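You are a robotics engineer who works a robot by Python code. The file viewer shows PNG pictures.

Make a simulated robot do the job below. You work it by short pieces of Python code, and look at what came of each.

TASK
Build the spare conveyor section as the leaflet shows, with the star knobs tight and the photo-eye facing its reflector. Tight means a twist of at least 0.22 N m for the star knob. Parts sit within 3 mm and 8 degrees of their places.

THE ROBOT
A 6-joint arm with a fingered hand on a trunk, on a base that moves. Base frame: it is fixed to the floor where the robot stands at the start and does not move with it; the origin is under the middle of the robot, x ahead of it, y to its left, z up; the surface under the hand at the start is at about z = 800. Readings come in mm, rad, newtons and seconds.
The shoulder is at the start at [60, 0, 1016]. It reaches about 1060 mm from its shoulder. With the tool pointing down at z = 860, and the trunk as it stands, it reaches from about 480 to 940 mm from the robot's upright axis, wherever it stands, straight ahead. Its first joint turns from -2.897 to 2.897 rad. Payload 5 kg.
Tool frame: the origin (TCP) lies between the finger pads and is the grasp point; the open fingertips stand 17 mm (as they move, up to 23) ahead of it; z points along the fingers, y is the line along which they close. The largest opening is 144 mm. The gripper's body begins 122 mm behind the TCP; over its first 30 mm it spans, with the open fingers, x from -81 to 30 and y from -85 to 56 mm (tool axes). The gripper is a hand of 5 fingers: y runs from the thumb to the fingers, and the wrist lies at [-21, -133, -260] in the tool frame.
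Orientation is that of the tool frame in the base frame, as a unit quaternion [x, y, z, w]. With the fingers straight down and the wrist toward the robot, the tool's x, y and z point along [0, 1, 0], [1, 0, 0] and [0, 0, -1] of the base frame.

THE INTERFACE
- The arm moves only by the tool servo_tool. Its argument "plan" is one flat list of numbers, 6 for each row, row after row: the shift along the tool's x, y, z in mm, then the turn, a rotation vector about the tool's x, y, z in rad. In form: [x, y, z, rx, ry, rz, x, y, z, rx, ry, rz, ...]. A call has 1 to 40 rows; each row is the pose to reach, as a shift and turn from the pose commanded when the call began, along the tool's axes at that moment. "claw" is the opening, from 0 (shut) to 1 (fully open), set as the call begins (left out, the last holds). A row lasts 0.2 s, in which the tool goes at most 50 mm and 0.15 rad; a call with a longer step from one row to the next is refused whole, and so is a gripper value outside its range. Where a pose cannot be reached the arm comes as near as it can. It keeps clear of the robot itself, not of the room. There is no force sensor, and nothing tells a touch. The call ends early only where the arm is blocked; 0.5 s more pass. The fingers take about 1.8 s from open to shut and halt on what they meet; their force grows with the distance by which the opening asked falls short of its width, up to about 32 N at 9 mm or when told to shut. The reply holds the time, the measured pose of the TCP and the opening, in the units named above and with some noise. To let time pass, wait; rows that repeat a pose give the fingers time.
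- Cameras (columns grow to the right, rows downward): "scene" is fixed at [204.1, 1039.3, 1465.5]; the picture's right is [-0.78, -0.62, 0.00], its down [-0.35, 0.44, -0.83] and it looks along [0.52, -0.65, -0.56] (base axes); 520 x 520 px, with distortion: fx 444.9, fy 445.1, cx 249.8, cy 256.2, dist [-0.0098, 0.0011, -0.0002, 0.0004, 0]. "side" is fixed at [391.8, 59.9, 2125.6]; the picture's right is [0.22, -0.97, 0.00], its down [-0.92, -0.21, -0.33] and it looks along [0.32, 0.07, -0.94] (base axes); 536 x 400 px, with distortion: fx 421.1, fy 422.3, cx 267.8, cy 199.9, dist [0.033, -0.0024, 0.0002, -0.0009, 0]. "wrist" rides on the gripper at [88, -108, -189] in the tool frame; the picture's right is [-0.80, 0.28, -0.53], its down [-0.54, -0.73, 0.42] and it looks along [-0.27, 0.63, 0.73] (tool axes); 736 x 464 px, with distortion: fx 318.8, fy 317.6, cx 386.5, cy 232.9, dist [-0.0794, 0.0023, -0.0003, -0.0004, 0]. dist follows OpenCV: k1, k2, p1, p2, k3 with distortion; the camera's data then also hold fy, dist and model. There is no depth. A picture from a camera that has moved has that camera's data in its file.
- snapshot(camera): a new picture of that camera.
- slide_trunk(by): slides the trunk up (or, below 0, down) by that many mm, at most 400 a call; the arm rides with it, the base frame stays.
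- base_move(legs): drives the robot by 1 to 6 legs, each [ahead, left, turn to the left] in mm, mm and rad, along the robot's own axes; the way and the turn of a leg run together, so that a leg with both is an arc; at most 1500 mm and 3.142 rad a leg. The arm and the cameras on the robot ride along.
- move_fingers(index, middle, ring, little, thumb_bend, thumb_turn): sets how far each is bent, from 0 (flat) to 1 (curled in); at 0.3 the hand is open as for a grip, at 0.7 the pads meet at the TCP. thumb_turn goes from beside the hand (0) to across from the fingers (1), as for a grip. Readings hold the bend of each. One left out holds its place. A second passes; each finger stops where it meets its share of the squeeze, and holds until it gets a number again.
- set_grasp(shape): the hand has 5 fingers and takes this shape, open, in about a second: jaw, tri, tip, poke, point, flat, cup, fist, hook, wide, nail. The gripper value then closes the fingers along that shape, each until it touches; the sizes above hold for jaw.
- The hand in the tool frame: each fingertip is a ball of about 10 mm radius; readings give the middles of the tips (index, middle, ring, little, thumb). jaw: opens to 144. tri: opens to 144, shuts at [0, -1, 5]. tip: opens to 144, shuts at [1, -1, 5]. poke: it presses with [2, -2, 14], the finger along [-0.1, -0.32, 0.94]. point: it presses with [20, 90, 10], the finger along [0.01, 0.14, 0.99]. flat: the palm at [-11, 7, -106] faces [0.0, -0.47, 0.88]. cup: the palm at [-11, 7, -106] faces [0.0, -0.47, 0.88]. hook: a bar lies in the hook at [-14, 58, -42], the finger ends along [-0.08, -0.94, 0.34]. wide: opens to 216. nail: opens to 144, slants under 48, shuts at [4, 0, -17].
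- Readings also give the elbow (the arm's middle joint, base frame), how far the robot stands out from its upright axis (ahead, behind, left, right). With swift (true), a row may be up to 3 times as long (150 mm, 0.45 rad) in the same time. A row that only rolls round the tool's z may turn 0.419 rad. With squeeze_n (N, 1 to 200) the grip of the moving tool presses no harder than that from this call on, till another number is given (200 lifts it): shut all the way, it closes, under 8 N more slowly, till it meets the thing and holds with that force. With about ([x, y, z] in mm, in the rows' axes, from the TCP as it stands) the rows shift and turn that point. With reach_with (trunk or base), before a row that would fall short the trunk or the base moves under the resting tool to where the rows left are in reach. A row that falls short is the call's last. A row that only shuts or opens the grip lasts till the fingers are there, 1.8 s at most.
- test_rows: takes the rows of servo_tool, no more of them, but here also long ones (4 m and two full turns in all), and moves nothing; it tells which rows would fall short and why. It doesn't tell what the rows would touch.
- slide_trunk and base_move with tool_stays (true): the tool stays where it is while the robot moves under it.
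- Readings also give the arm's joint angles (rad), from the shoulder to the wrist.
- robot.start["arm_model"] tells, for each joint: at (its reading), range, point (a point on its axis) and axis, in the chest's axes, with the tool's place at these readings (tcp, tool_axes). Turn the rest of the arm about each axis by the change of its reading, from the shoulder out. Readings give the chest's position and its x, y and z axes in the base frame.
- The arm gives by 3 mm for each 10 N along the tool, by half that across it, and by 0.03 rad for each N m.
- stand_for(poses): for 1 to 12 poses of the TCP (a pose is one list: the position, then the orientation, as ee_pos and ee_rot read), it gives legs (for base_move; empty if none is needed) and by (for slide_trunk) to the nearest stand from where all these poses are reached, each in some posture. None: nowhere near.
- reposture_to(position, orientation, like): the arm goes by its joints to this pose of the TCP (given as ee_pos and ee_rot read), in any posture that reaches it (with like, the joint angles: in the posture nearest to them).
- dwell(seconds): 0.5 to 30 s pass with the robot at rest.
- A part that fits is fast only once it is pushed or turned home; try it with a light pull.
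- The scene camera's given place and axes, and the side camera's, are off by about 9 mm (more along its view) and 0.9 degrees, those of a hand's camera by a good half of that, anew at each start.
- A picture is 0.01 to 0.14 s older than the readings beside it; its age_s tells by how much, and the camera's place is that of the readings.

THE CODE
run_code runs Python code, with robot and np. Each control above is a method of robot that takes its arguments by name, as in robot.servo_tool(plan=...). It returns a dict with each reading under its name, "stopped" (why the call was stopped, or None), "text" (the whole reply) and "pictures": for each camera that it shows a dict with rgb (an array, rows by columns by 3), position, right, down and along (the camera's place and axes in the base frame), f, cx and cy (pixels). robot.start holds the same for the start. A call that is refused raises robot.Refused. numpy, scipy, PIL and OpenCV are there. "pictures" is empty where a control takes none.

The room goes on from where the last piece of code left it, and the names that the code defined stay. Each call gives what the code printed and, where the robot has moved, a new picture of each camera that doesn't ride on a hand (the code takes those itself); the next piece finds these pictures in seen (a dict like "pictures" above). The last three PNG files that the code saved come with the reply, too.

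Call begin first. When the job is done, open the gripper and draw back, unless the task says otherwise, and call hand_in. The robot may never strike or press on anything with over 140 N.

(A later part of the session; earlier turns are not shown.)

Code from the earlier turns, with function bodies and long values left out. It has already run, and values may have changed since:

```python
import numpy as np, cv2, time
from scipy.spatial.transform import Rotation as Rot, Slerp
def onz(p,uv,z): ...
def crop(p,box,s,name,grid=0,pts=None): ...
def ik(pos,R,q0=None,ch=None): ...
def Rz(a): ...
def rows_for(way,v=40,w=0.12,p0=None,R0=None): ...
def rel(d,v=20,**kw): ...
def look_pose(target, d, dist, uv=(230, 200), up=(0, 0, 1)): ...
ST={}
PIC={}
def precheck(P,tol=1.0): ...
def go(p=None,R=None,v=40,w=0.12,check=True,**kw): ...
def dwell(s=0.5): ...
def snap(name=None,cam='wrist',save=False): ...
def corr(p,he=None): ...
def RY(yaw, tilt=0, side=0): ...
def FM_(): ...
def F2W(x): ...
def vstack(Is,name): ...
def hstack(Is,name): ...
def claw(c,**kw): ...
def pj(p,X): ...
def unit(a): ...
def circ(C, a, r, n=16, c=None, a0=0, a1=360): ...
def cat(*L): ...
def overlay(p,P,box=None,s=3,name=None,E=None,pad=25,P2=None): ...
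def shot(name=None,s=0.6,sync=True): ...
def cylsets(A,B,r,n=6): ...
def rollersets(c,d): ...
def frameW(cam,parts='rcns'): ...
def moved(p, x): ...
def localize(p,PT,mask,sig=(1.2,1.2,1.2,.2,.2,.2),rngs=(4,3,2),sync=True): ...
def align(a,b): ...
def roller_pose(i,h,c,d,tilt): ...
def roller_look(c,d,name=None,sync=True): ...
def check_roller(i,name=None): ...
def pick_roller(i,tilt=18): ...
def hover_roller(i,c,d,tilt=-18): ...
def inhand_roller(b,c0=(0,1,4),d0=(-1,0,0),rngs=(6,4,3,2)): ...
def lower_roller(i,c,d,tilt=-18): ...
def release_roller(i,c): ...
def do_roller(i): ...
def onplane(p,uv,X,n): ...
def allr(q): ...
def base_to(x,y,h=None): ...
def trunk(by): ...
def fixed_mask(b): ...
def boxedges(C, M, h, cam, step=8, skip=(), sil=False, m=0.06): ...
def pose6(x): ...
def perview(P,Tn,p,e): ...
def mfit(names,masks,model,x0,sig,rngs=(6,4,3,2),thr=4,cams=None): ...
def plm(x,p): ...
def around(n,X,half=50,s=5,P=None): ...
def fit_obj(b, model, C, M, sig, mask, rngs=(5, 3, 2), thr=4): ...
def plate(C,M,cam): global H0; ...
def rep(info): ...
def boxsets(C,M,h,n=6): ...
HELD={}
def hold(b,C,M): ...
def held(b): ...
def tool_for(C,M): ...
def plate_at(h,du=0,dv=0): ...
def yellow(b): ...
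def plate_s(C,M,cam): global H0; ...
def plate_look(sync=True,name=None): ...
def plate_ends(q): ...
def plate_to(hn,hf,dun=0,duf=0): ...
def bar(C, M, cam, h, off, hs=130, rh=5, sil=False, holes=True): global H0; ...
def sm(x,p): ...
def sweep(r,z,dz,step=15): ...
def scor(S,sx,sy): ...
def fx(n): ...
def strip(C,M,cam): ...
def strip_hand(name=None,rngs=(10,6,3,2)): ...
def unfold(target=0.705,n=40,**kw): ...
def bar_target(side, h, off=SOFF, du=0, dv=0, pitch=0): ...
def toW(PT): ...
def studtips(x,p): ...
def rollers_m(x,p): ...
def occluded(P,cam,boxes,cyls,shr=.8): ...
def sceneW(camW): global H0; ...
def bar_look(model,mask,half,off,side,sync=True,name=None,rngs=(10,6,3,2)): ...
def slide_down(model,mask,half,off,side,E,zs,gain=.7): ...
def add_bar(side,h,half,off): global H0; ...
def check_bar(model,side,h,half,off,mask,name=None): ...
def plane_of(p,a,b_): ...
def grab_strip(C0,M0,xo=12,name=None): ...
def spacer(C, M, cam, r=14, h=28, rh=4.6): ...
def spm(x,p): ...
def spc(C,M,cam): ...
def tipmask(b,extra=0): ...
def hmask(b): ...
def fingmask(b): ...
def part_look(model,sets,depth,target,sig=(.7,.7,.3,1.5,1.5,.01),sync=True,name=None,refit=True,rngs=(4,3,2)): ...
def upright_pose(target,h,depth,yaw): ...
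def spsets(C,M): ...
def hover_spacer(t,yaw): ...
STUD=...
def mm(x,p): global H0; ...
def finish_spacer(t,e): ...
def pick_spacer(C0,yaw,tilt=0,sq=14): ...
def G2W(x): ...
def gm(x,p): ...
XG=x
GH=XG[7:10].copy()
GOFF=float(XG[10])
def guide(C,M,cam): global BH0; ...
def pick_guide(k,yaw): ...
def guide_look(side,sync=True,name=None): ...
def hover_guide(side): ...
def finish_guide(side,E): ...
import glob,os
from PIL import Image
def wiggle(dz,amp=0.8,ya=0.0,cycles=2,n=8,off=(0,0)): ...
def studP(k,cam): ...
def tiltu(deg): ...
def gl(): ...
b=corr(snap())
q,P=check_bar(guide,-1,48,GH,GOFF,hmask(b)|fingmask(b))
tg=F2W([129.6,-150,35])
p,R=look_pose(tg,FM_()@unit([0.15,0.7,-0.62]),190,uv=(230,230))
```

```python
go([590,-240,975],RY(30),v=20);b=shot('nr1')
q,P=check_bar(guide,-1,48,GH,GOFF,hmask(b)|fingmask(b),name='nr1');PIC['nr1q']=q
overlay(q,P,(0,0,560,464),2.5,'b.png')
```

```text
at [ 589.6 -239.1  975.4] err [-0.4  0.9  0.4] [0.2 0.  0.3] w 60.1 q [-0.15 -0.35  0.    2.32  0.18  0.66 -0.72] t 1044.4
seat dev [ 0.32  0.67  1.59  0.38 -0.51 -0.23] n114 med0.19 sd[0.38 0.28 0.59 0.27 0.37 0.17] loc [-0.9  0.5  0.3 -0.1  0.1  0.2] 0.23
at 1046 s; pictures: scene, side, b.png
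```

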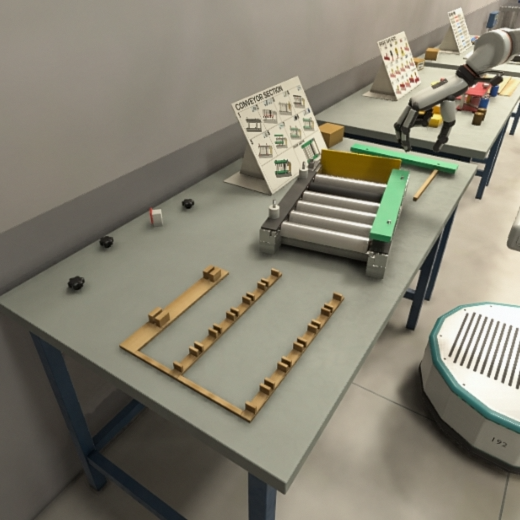

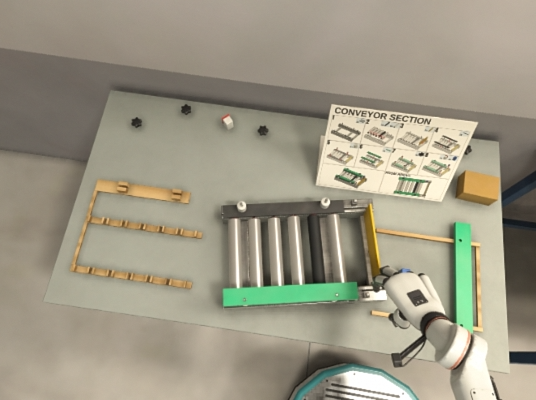

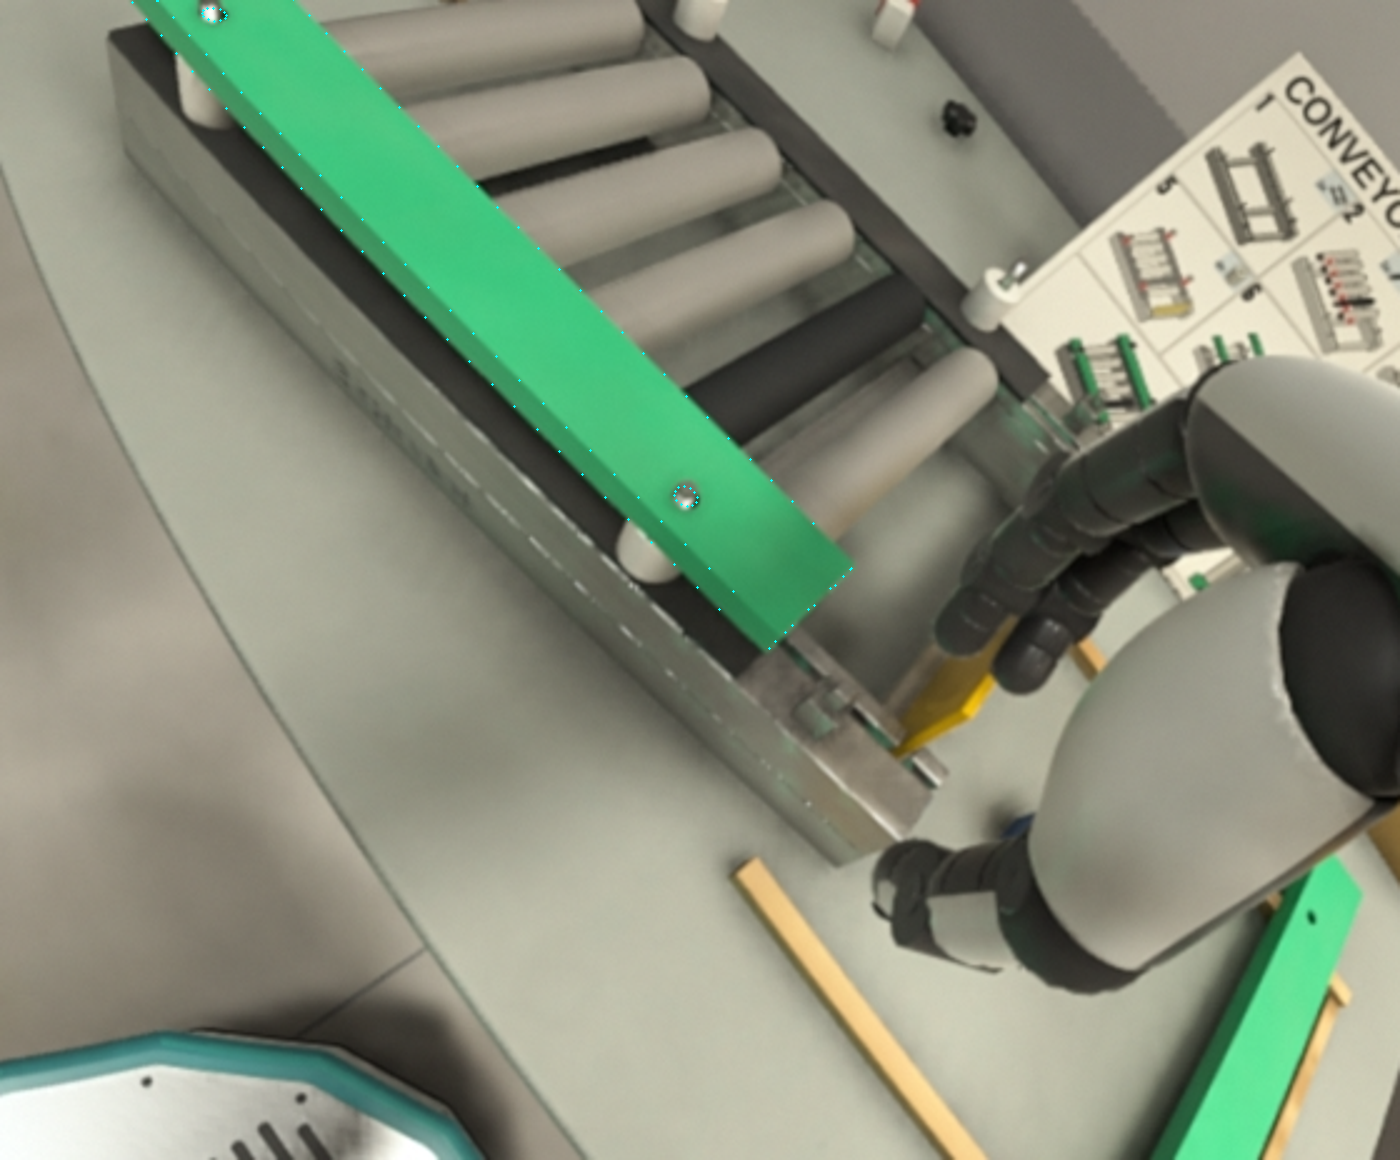

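```python
def studview(q,ks,w=22,s=9):
    ims=[]
    for k in ks:
        uv=pj(q,F2W([STUD[k][0],STUD[k][1],45]))[0];bx=(uv[0]-w,uv[1]-w,uv[0]+w,uv[1]+w)
        ims+=[crop(q,bx,s,None),overlay(q,circ(F2W([STUD[k][0],STUD[k][1],48]),[0,0,1],3.9,16,q['position'])[0],bx,s,P2=studP(k,q['position']))]
    return ims
a=studview(q,['NR','NL']);c=studview(q,['FR']);
vstack([hstack(a,'t1.png'),hstack(c,'t2.png')],'a.png')
```

```text
Traceback (most recent call last):
  File "code116", line 9, in <module>
    vstack([hstack(a,'t1.png'),hstack(c,'t2.png')],'a.png')
            ~~~~~~^^^^^^^^^^^^
  File "code17", line 23, in hstack
    def hstack(Is,name): Image.fromarray(np.hstack([np.array(I) for I in Is])).save(name)
                                         ~~~~~~~~~^^^^^^^^^^^^^^^^^^^^^^^^^^^
ValueError: all the input array dimensions except for the concatenation axis must match exactly, but along dimension 0, the array at index 0 has size 396 and the array at index 2 has size 387
at 1046 s; pictures: none, as the robot has not moved
```

```python
def grid(Is,name,cols=4):
    Is=[I if isinstance(I,Image.Image) else Image.fromarray(I) for I in Is]
    w=max(I.width for I in Is);h=max(I.height for I in Is);cols=min(cols,len(Is));rows=-(-len(Is)//cols)
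    S=Image.new('RGB',(w*cols,h*rows))
    for k,I in enumerate(Is):S.paste(I,(w*(k%cols),h*(k//cols)))
    S.save(name)
grid(a+c,'a.png')
```

```text
at 1046 s; pictures: a.png
```

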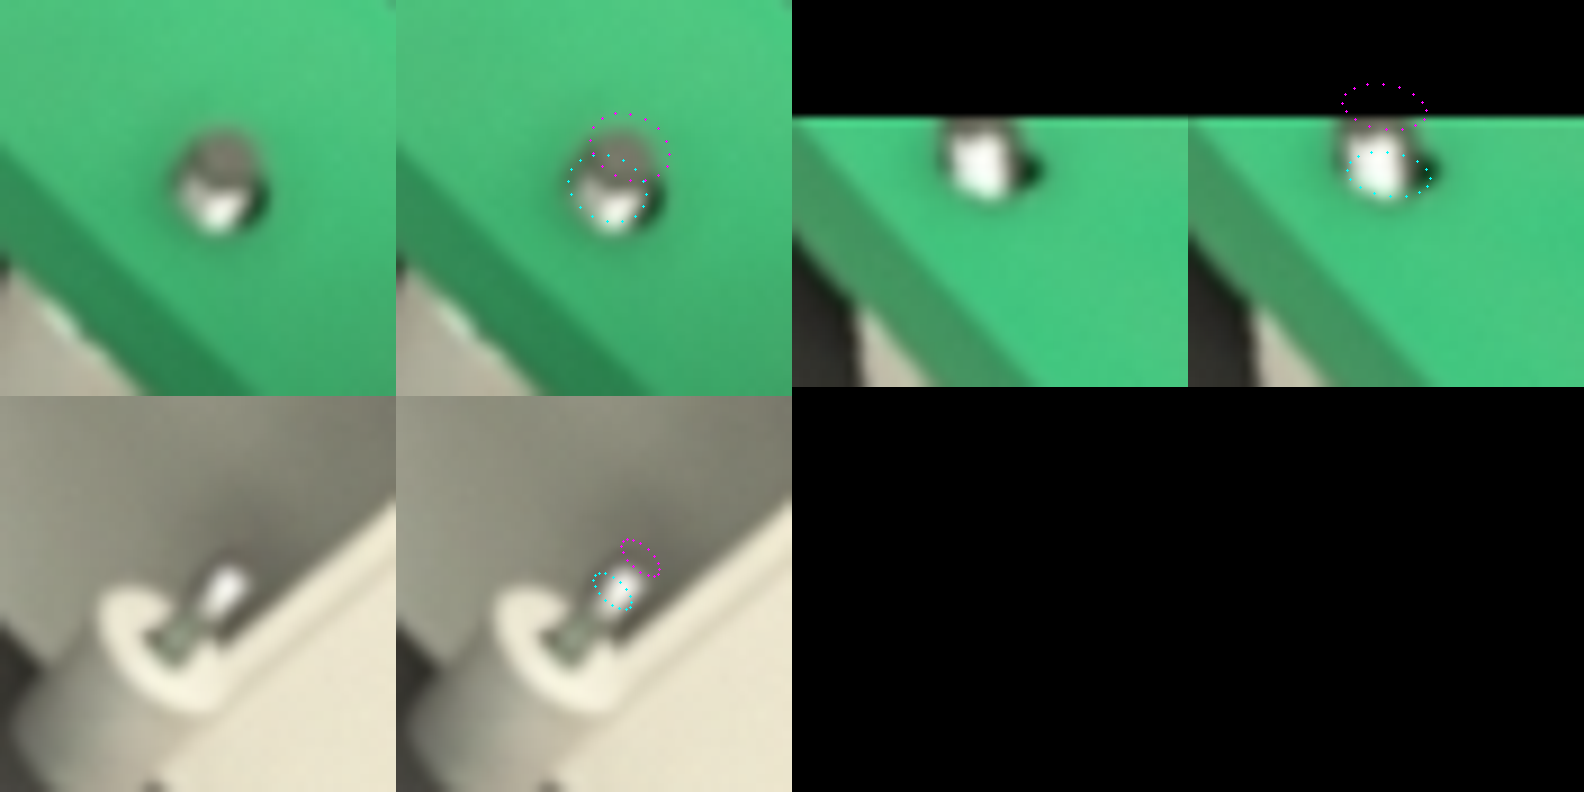

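```python
add_bar(-1,48.6,GH,GOFF)
go([620,-260,1000],RY(30),v=20,quiet=True)
base_to(135,-500,0.07)
print(XG)
p=np.r_[XG[3:5],900];print(ik(p,RY(94.4),precheck(rows_for([(np.r_[XG[3:5],980],RY(94.4))],20,.1))))
claw(0.40)
go(np.r_[XG[3:5],980],RY(94.4),v=20,w=.1);b=shot()
C0=np.r_[XG[3:5],XG[6]];M0=Rz(XG[5])
overlay(b,guide(C0,M0,b['position'])[0],(0,0,736,464),2,'b.png')
```

```text
base None [135.9, -499.6, 0.07] [131.9, -500.1, 1014.4] [629.7, -358.0, 998.3]
[ 718.758 -413.39    94.431  725.348 -498.023   94.426  829.698   23.557  189.38     7.646    9.298  129.88     4.125]
(array([ 0.302,  0.478,  0.   ,  1.563,  0.133,  1.64 , -2.584]), 1.6589362221815617e-13)
at [ 725.2 -496.   980.1] err [-0.1  2.   0.1] [ 0.2 -0.1  0.2] w 57.1 q [ 0.3   0.41  0.    1.46  0.04  1.83 -2.57] t 1052.8
at 1053 s; pictures: scene, side, b.png
```

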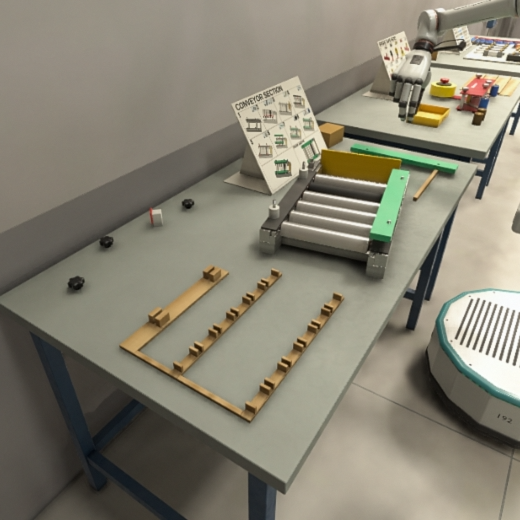

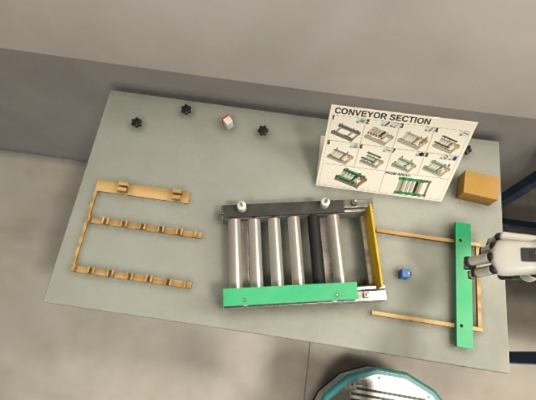

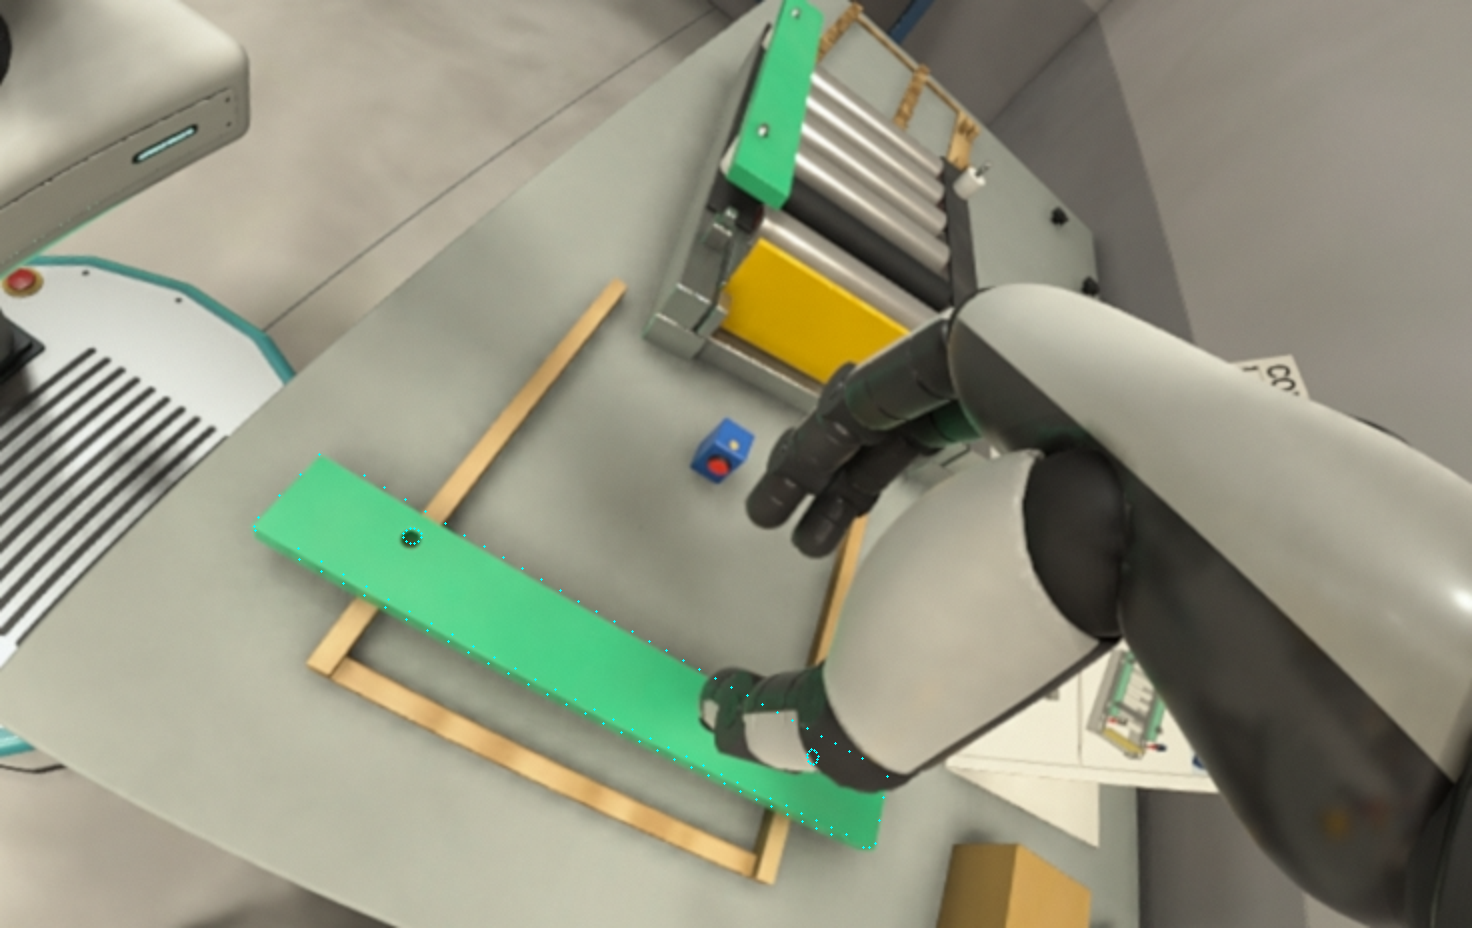

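```python
PIC['eye1']=b
for uv in((545/2,752/2),(535/2,772/2)):
    X=onz(b,uv,814);print(X,(X-C0)@M0)
im=pick_guide(3,94.4);im.save('a.png')
```

```text
[ 713.97  -548.668  814.   ] [-49.616  15.253 -15.698]
[ 714.767 -559.123  814.   ] [-60.102  15.265 -15.698]
[ 726.65  -501.104  829.684] [-3.17 -1.06 -0.01 -0.01 -0.02 -0.06] n85 med0.14 sd[0.13 0.22 0.27 0.09 0.1  0.05]
[ 726.242 -499.679  829.407] [ 1.45  0.3  -0.28 -0.   -0.    0.17] n93 med0.15 sd[0.12 0.21 0.23 0.08 0.1  0.05]
at [ 724.4 -501.6  826.5] err [-1.8 -1.9 -0.1] [-0.   0.3 -0.4] w 57.1 q [ 0.31  0.56  0.    1.62  0.21  1.49 -2.61] t 1058.2
41.0 [[12.2, 31.1, 6.1], [-11.2, 31.3, 4.8], [-36.2, -6.5, -93.1], [-52.6, -7.6, -100.3], [0.1, -31.3, 4.5]]
[-0.419 -0.767 -2.589] [-0.82 -0.06 -0.5  -0.01 -0.17 -0.15] n97 med0.10 sd[0.12 0.34 0.21 0.16 0.32 0.08]
[-0.17  -0.652 -2.419] [ 0.12  0.25 -0.17 -1.12  0.07  0.06] n91 med0.11 sd[0.13 0.34 0.23 0.15 0.36 0.08]
[ 0.025 -0.64  -2.401] [ 0.01  0.2  -0.01 -0.09 -0.   -0.03] n90 med0.16 sd[0.13 0.31 0.23 0.15 0.38 0.08]
at 1065 s; pictures: scene, side, a.png
```

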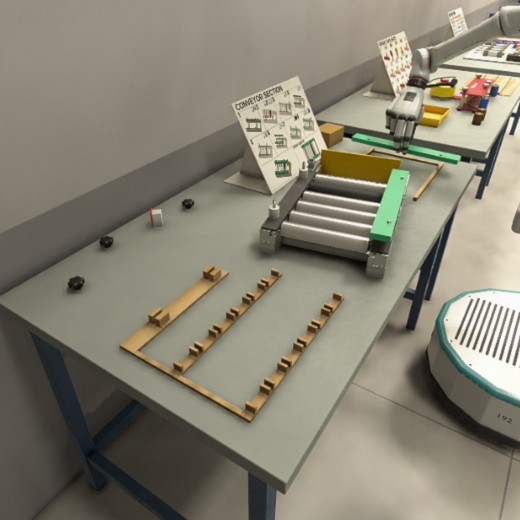

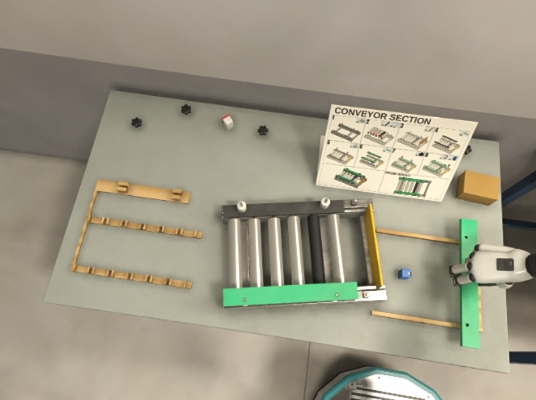

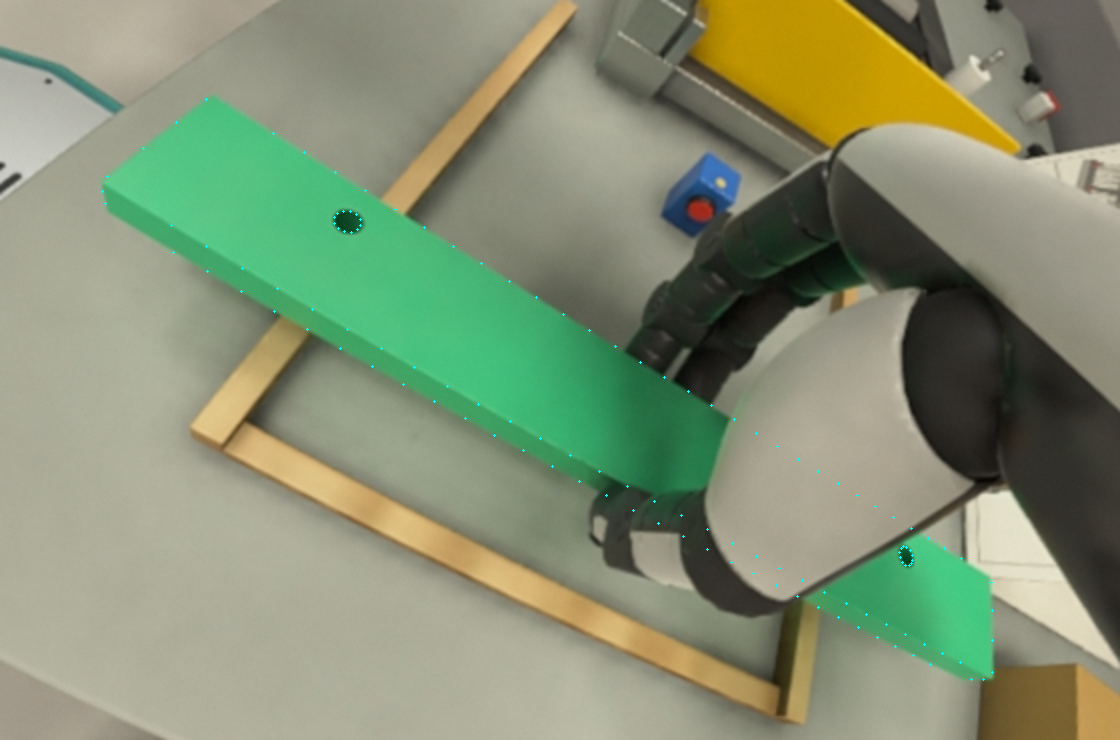

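```python
go([725,-500,1000],v=12,quiet=True)
go([725,-470,1000],RY(16),v=12,w=.06,quiet=True)
b=shot(sync=False);C,M,i1=fit_obj(b,guide,*held(b),[2,2,1.5,3,3,3],hmask(b)|fingmask(b),rngs=(10,6,3,2));hold(b,C,M);print(HELD['c'],rep(i1))
base_to(170,-90,0.07)
b=shot(sync=False);C,M,i1=fit_obj(b,guide,*held(b),[2,2,1.5,3,3,3],hmask(b)|fingmask(b),rngs=(10,6,3,2));hold(b,C,M);print(HELD['c'],rep(i1))
go(*tool_for(*bar_target(1,115,GOFF)),v=12,w=.03,quiet=True)
q,P,E=guide_look(1);overlay(q,P,(0,0,736,464),2,'b.png')
```

```text
[ 0.098 -1.123 -2.488] [-0.48  0.07  0.09  1.19 -0.42 -0.25] n94 med0.24 sd[0.14 0.33 0.24 0.15 0.39 0.08]
base None [166.0, -84.5, 0.073] [166.6, -83.7, 1013.3] [757.8, -53.6, 1002.6]
[ 0.081 -1.056 -2.369] [ 0.07 -0.02 -0.12  0.1   0.04 -0.06] n94 med0.18 sd[0.13 0.29 0.23 0.14 0.37 0.08]
slip [-0.8 -0.1 -0.1] [0.4 0.4 1. ] 92 0.13 loc [ 0.3 -1.5 -1.1  0.1 -0.  -0. ] 140 0.24 
  hole err (cam side, other) [  1.6  -1.3 101.1] [ 1.8  2.1 98.5] lag [0. 0. 0.]
at 1080 s; pictures: scene, side, b.png
```

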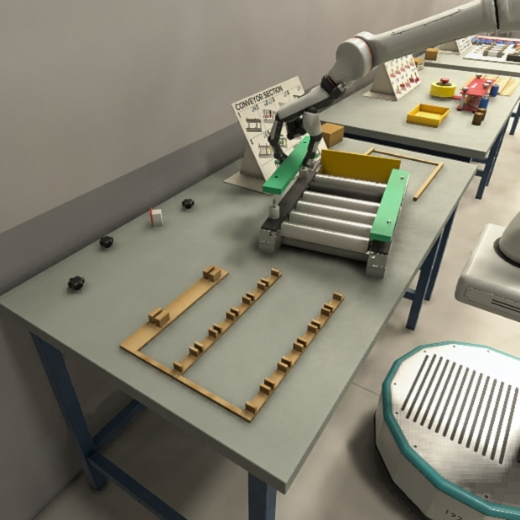

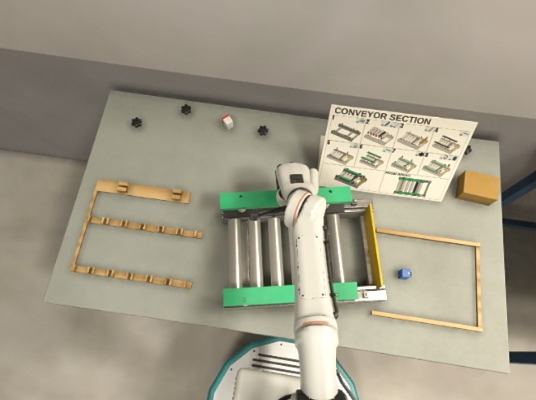

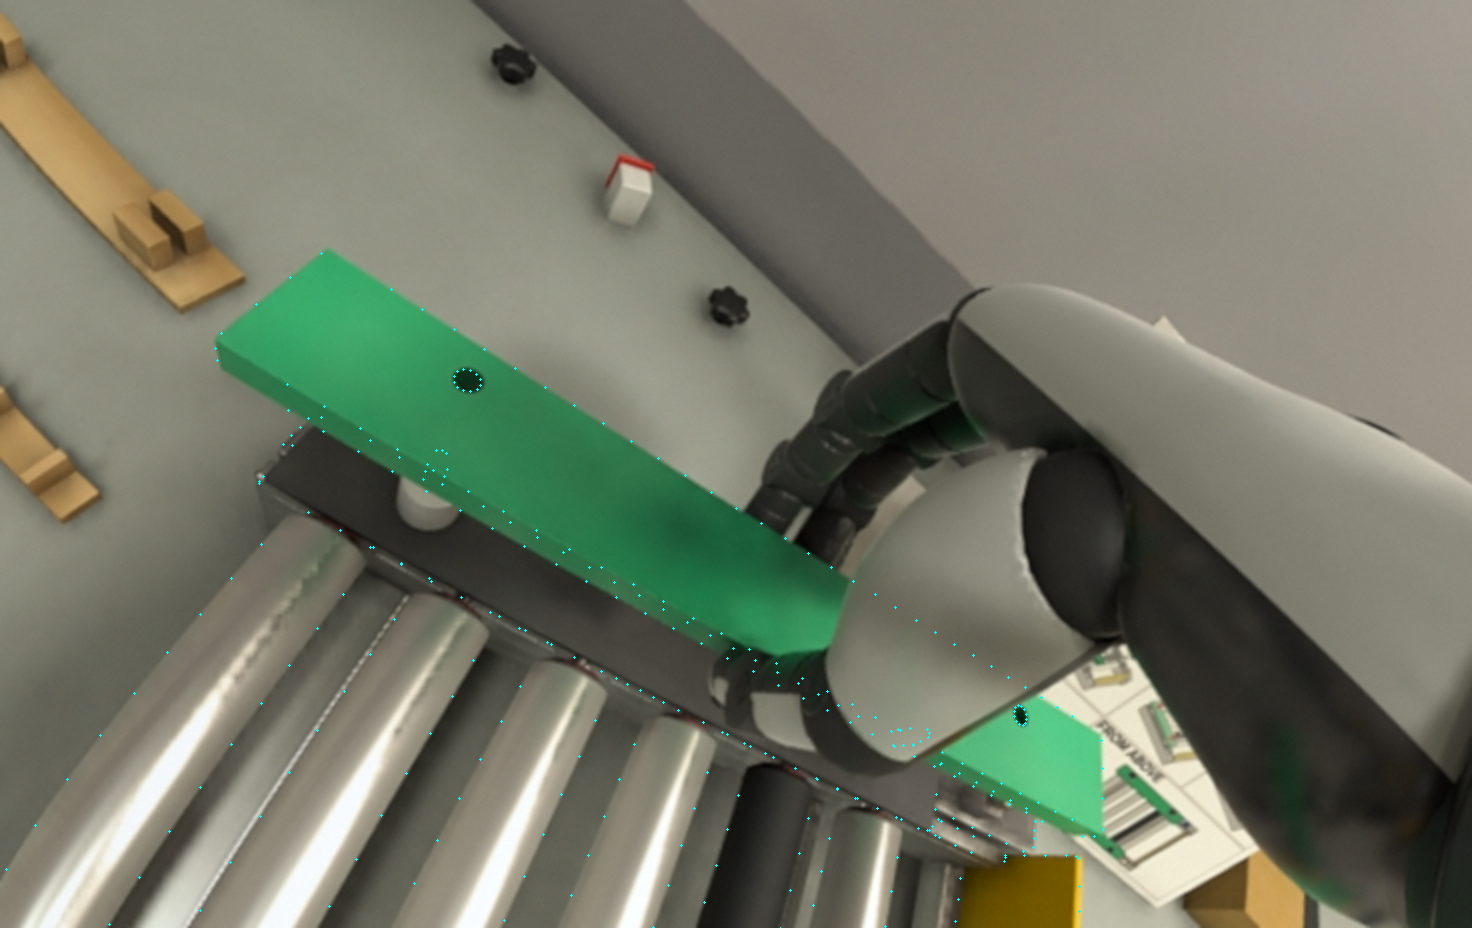

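```python
q,P,E=hover_guide(1)
Ct,Mt=bar_target(1,48,GOFF)
def gl(side=1):
    q,P,E=guide_look(side,sync=False)
    C,M=held(q);print('  rot err',np.degrees(Rot.from_matrix(Mt.T@M).as_rotvec()).round(2));return q,P,E
overlay(q,P,(60,80,620,464),2.5,'a.png')
```

```text
slip [ 0.5 -0.1  0. ] [-0.1 -0.3 -0.6] 95 0.14 loc [-1.  -0.3  0.6  0.1  0.   0.1] 120 0.2 
  hole err (cam side, other) [-0.3 -0.2 66. ] [-0.1 -1.  67.2] lag [0. 0. 0.]
slip [ 0.  0. -0.] [-0.  0. -0.] 95 0.13 loc [ 0.6 -1.5 -0.1  0.1 -0.  -0.2] 105 0.3 
  hole err (cam side, other) [-0.   2.3 59.2] [ 0.2  0.1 58.8] lag [0. 0. 0.]
slip [-0.  0.  0.] [ 0.  0. -0.] 95 0.12 loc [ 0.3 -0.6 -1.8  0.1 -0.   0.1] 113 0.19 
  hole err (cam side, other) [-0.7 -1.9 59.9] [-0.5 -0.5 59.3] lag [0. 0. 0.]
slip [0.1 0.  0. ] [-0.  0. -0.] 96 0.11 loc [ 1.3  0.5  0.7  0.  -0.   0.2] 116 0.2 
  hole err (cam side, other) [ 0.2 -0.8 58.3] [ 0.4  0.6 57.7] lag [0. 0. 0.]
slip [ 0. -0. -0.] [-0.  -0.  -0.1] 96 0.12 loc [ 0.4 -0.4 -0.3  0.1 -0.   0.1] 111 0.21 
  hole err (cam side, other) [ 0.7  0.3 57.1] [ 0.9 -0.8 59.6] lag [0. 0. 0.]
slip [-0.  0. -0.] [ 0.  -0.1  0. ] 96 0.11 loc [ 0.1 -0.5 -0.5  0.  -0.   0.2] 113 0.18 
  hole err (cam side, other) [-0.8  0.5 58.4] [-0.6 -0.6 58.4] lag [0. 0. 0.]
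slip [-0. -0. -0.] [0. 0. 0.] 94 0.13 loc [ 1.  -0.  -0.2  0.  -0.   0.2] 119 0.19 
  hole err (cam side, other) [ 0.3 -0.7 59.1] [ 0.5  0.5 58. ] lag [0. 0. 0.]
slip [-0.1 -0.1 -0.1] [ 0.   0.1 -0. ] 95 0.12 loc [-0.4 -0.5  0.7  0.1  0.   0.1] 112 0.18 
  hole err (cam side, other) [-0.3 -0.1 52.4] [-0.1  0.7 52.1] lag [0.4 0.4 1.5]
at 1092 s; pictures: scene, side, a.png
```

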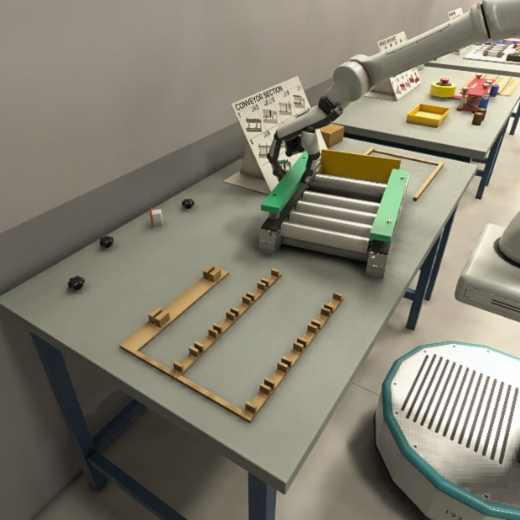

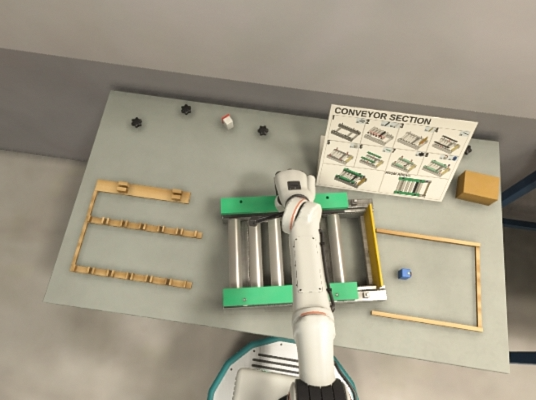

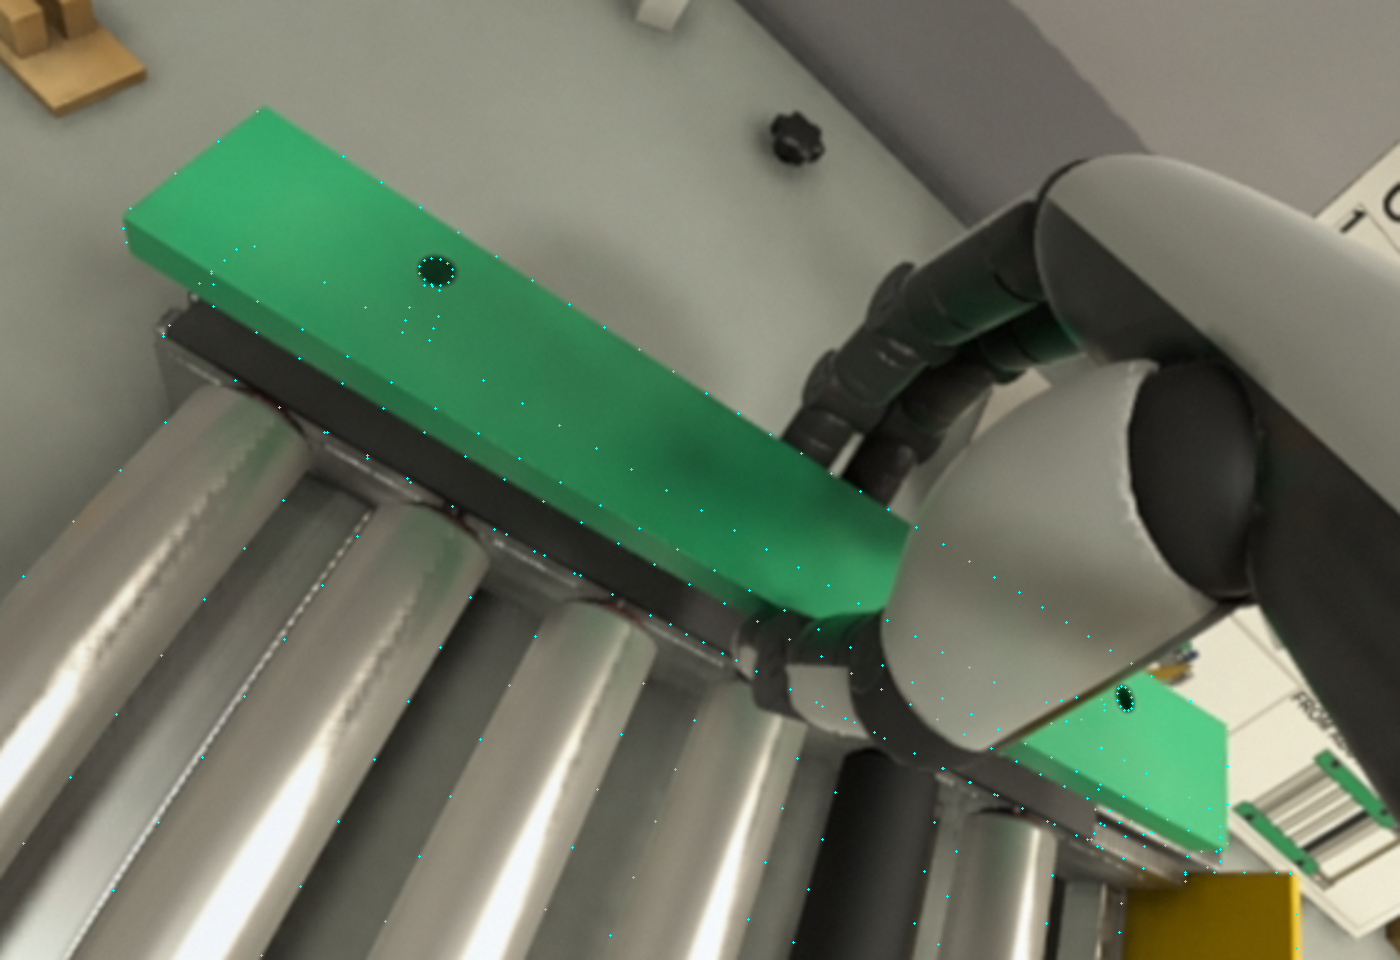

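```python
for k in range(4):
    rel([0,0,-2.5],v=1.25,quiet=True);q,P,E=gl()
    if (q['tp']-ST['p'])[2]>2.5 or abs(E[0][2]-E[1][2])>4.5:break
```

```text
slip [-0.   0.   0.1] [-0.  -0.1  0.1] 96 0.14 loc [ 0.5 -1.1 -0.3  0.1 -0.   0.2] 111 0.2 
  hole err (cam side, other) [-0.2 -0.4 50.1] [ 0.1  0.8 49.7] lag [0.3 0.2 1.7]
  rot err [0.07 0.33 0.27]
slip [ 0.1 -0.1  0. ] [-0.3  0.  -0.2] 95 0.14 loc [-0.   0.5  0.4  0.1  0.   0.2] 113 0.19 
  hole err (cam side, other) [-0.1  0.4 46.2] [ 0.1  0.6 47.7] lag [0.6 0.3 1.3]
  rot err [-0.33  0.31  0.04]
slip [-0.2 -0.  -0.1] [0.7 0.1 0.3] 96 0.11 loc [-0.9 -1.8  0.3 -0.1  0.   0.1] 110 0.22 
  hole err (cam side, other) [-0.9 -1.1 45.7] [-0.7  0.6 43.8] lag [-0.3  0.8  1.5]
  rot err [0.42 0.44 0.39]
slip [ 0.2 -0.   0.1] [-0.5 -0.  -0.3] 97 0.12 loc [-0.6 -0.   0.2  0.1  0.1  0.1] 107 0.22 
  hole err (cam side, other) [ 0.   0.2 40.9] [ 0.3  0.6 41.4] lag [0.6 0.1 0.5]
  rot err [-0.12  0.42  0.07]
at 1097 s; pictures: scene, side
```

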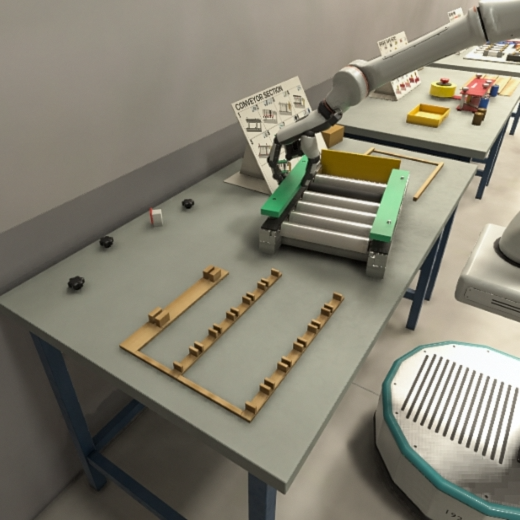

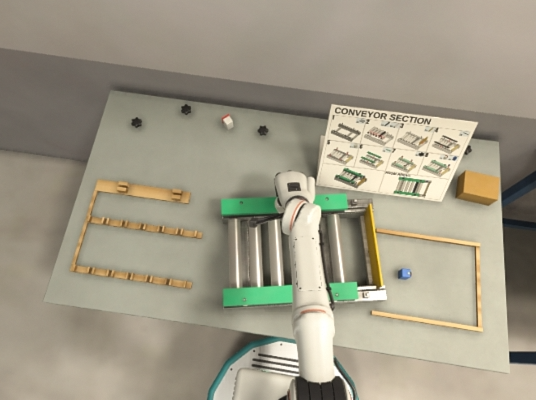

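```python
for dz in(-4,-3.5,-2.5):
    rel([0,0,dz],v=1.5,quiet=True);q,P,E=gl()
    if (q['tp']-ST['p'])[2]>2.5 or abs(E[0][2]-E[1][2])>4.5:break
if max(E[0][2],E[1][2])<35:
    rel([0,0,1.5],v=1.5,quiet=True)
    claw(0.42,squeeze_n=200);dwell();rel([0,0,25],v=8,quiet=True);rel([0,0,40],v=15,quiet=True);dwell()
    b=corr(snap());q,P=check_bar(guide,1,48,GH,GOFF,hmask(b)|fingmask(b));overlay(q,P,(0,40,640,464),2,'b.png')
```

```text
slip [0.4 0.1 0.2] [-0.2 -0.1  0.1] 94 0.12 loc [ 1.1 -0.2 -0.2  0.  -0.   0.2] 113 0.23 
  hole err (cam side, other) [-0.7 -0.4 35.7] [-0.5  0.4 36.9] lag [-0.   0.3 -0.1]
  rot err [-0.27  0.36  0.19]
slip [-0.3  0.   0. ] [0.2 0.  0.1] 95 0.13 loc [-0.5 -0.2  1.2  0.   0.   0.1] 112 0.19 
  hole err (cam side, other) [-1.1 -0.9 33.6] [-0.8  0.2 34.2] lag [-0.5  0.7  1. ]
  rot err [-0.13  0.43  0.23]
slip [ 0.2 -0.1 -0.2] [-0.1 -0.3 -0.1] 94 0.09 loc [ 0.4 -1.5 -0.2  0.1  0.1  0.1] 112 0.23 
  hole err (cam side, other) [-1.3 -0.3 33.2] [-1.1  0.6 33.9] lag [-0.1  0.9  2.9]
  rot err [-0.16  0.06  0.19]
seat dev [-0.39  0.76  0.67 -0.23  0.25  0.05] n84 med0.10 sd[0.17 0.39 0.42 0.21 0.43 0.09] loc [-0.5 -1.  -0.6  0.   0.1  0. ] 0.18
at 1107 s; pictures: scene, side, b.png
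```

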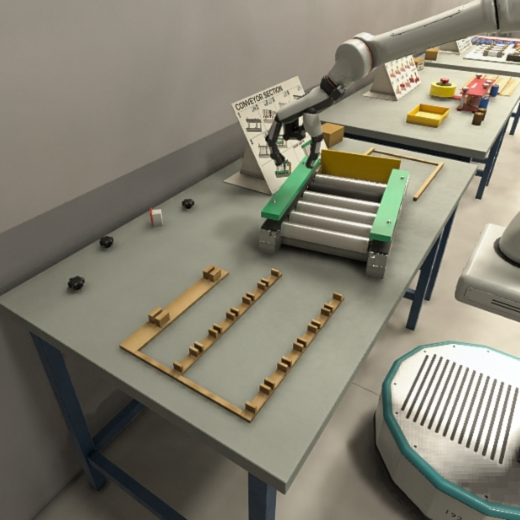

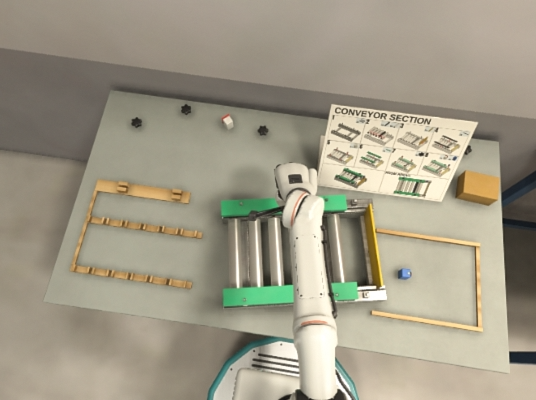

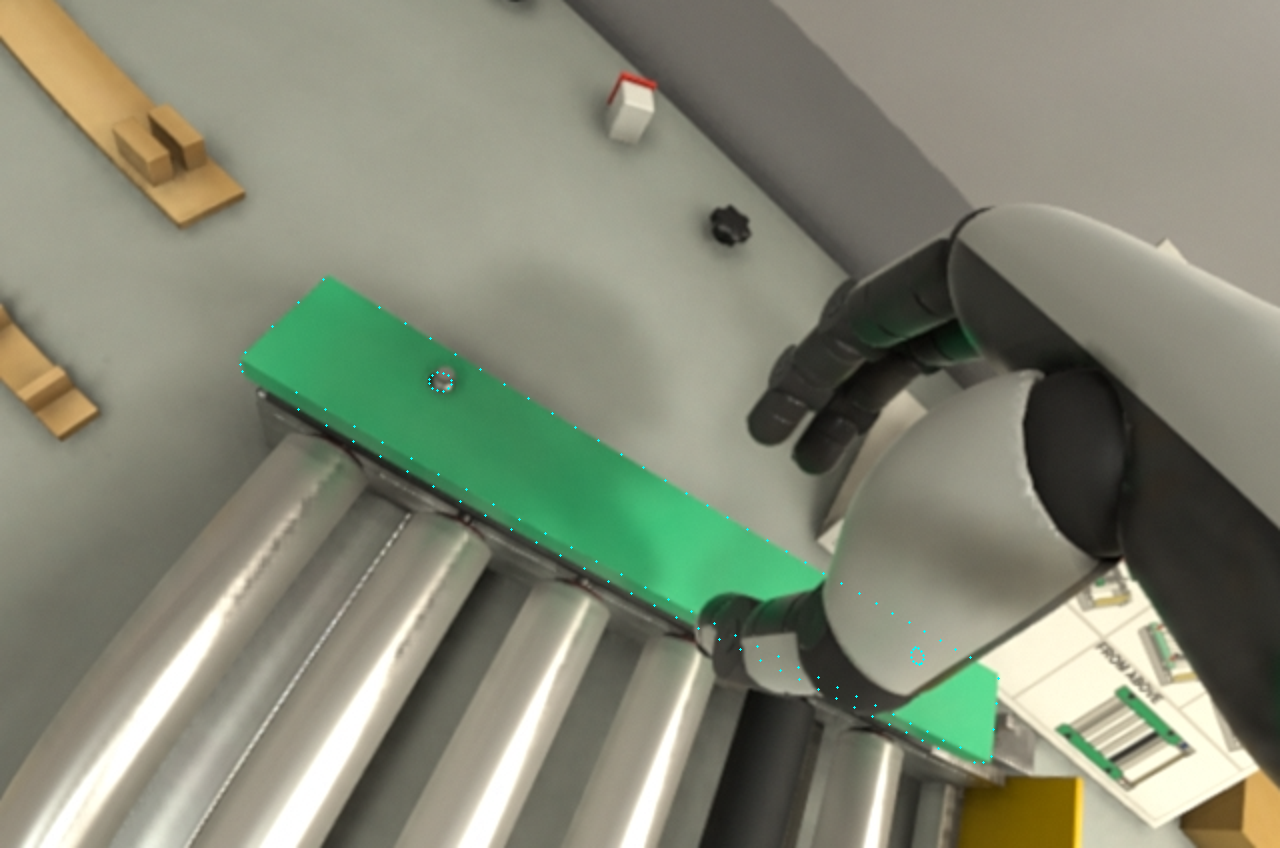

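```python
add_bar(1,48.6,GH,GOFF)
print(list(PIC.keys()));print(sorted(glob.glob('*.png')))
```

```text
['L1', 'L2', 'L3', 'L4', 'L5', 'C0', 'C1', 'C2', 'C3', 'C4', 'C5', 'C6', 'C7', 'C8', 'C9', 'C10', 'C11', 'C12', 'C13', 'F0', 'F1', 'F2', 'F3', 'F4', 'F5', 'R0', 'R1', 'R2', 'R3', 'R4', 'Hjaw3', 'Hjaw0', 'Htri3', 'Htri0', 'Htip3', 'Htip0', 'Hnail3', 'Hnail0', 'p6a', 'p6b', 'p6c', 'h6', 'pl6', 'pl6b', 'pl6c', 'h4', 'h3', 'h2', 'h1', 'h0', 'K0', 'K1', 'K2', 'K3', 'Y0', 'Y1', 'Yh', 'Yp', 'Ydone', 'S0', 'S1', 'S2', 'S3', 'SA0', 'SA1', 'SA2', 'NS0', 'B0', 'B1', 'B2', 'B3', 'sp1a', 'sph', 'M0', 'M1', 'M2', 'M3', 'G0', 'G1', 'G2', 'G3', 'gh', 'nr1', 'nr1q', 'eye1']
['L1.png', 'L1c.png', 'L2.png', 'L2r.png', 'L3.png', 'L3r.png', 'L4.png', 'L4r.png', 'L5.png', 'L5r.png', 'a.png', 'b.png', 'c.png', 'r0.png', 'r1.png', 'r2.png', 'r3.png', 'scene.png', 'sheet.png', 'side.png', 'w.png']
at 1107 s; pictures: none, as the robot has not moved
```

View /tmp/L4r.png

```text
The path /tmp/L4r.png does not exist. Please provide a valid path.
```

```python
print(os.getcwd())
for n in('L2r','L3r','L4r','L5r'):print(n,Image.open(n+'.png').size)
Image.open('L4r.png').save('a.png');Image.open('L5r.png').save('b.png');Image.open('L3r.png').save('c.png')
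```

```text
/workdir/runs/start0
L2r (1300, 1500)
L3r (1560, 1200)
L4r (1440, 1140)
L5r (1440, 1140)
at 1107 s; pictures: a.png, b.png, c.png
```

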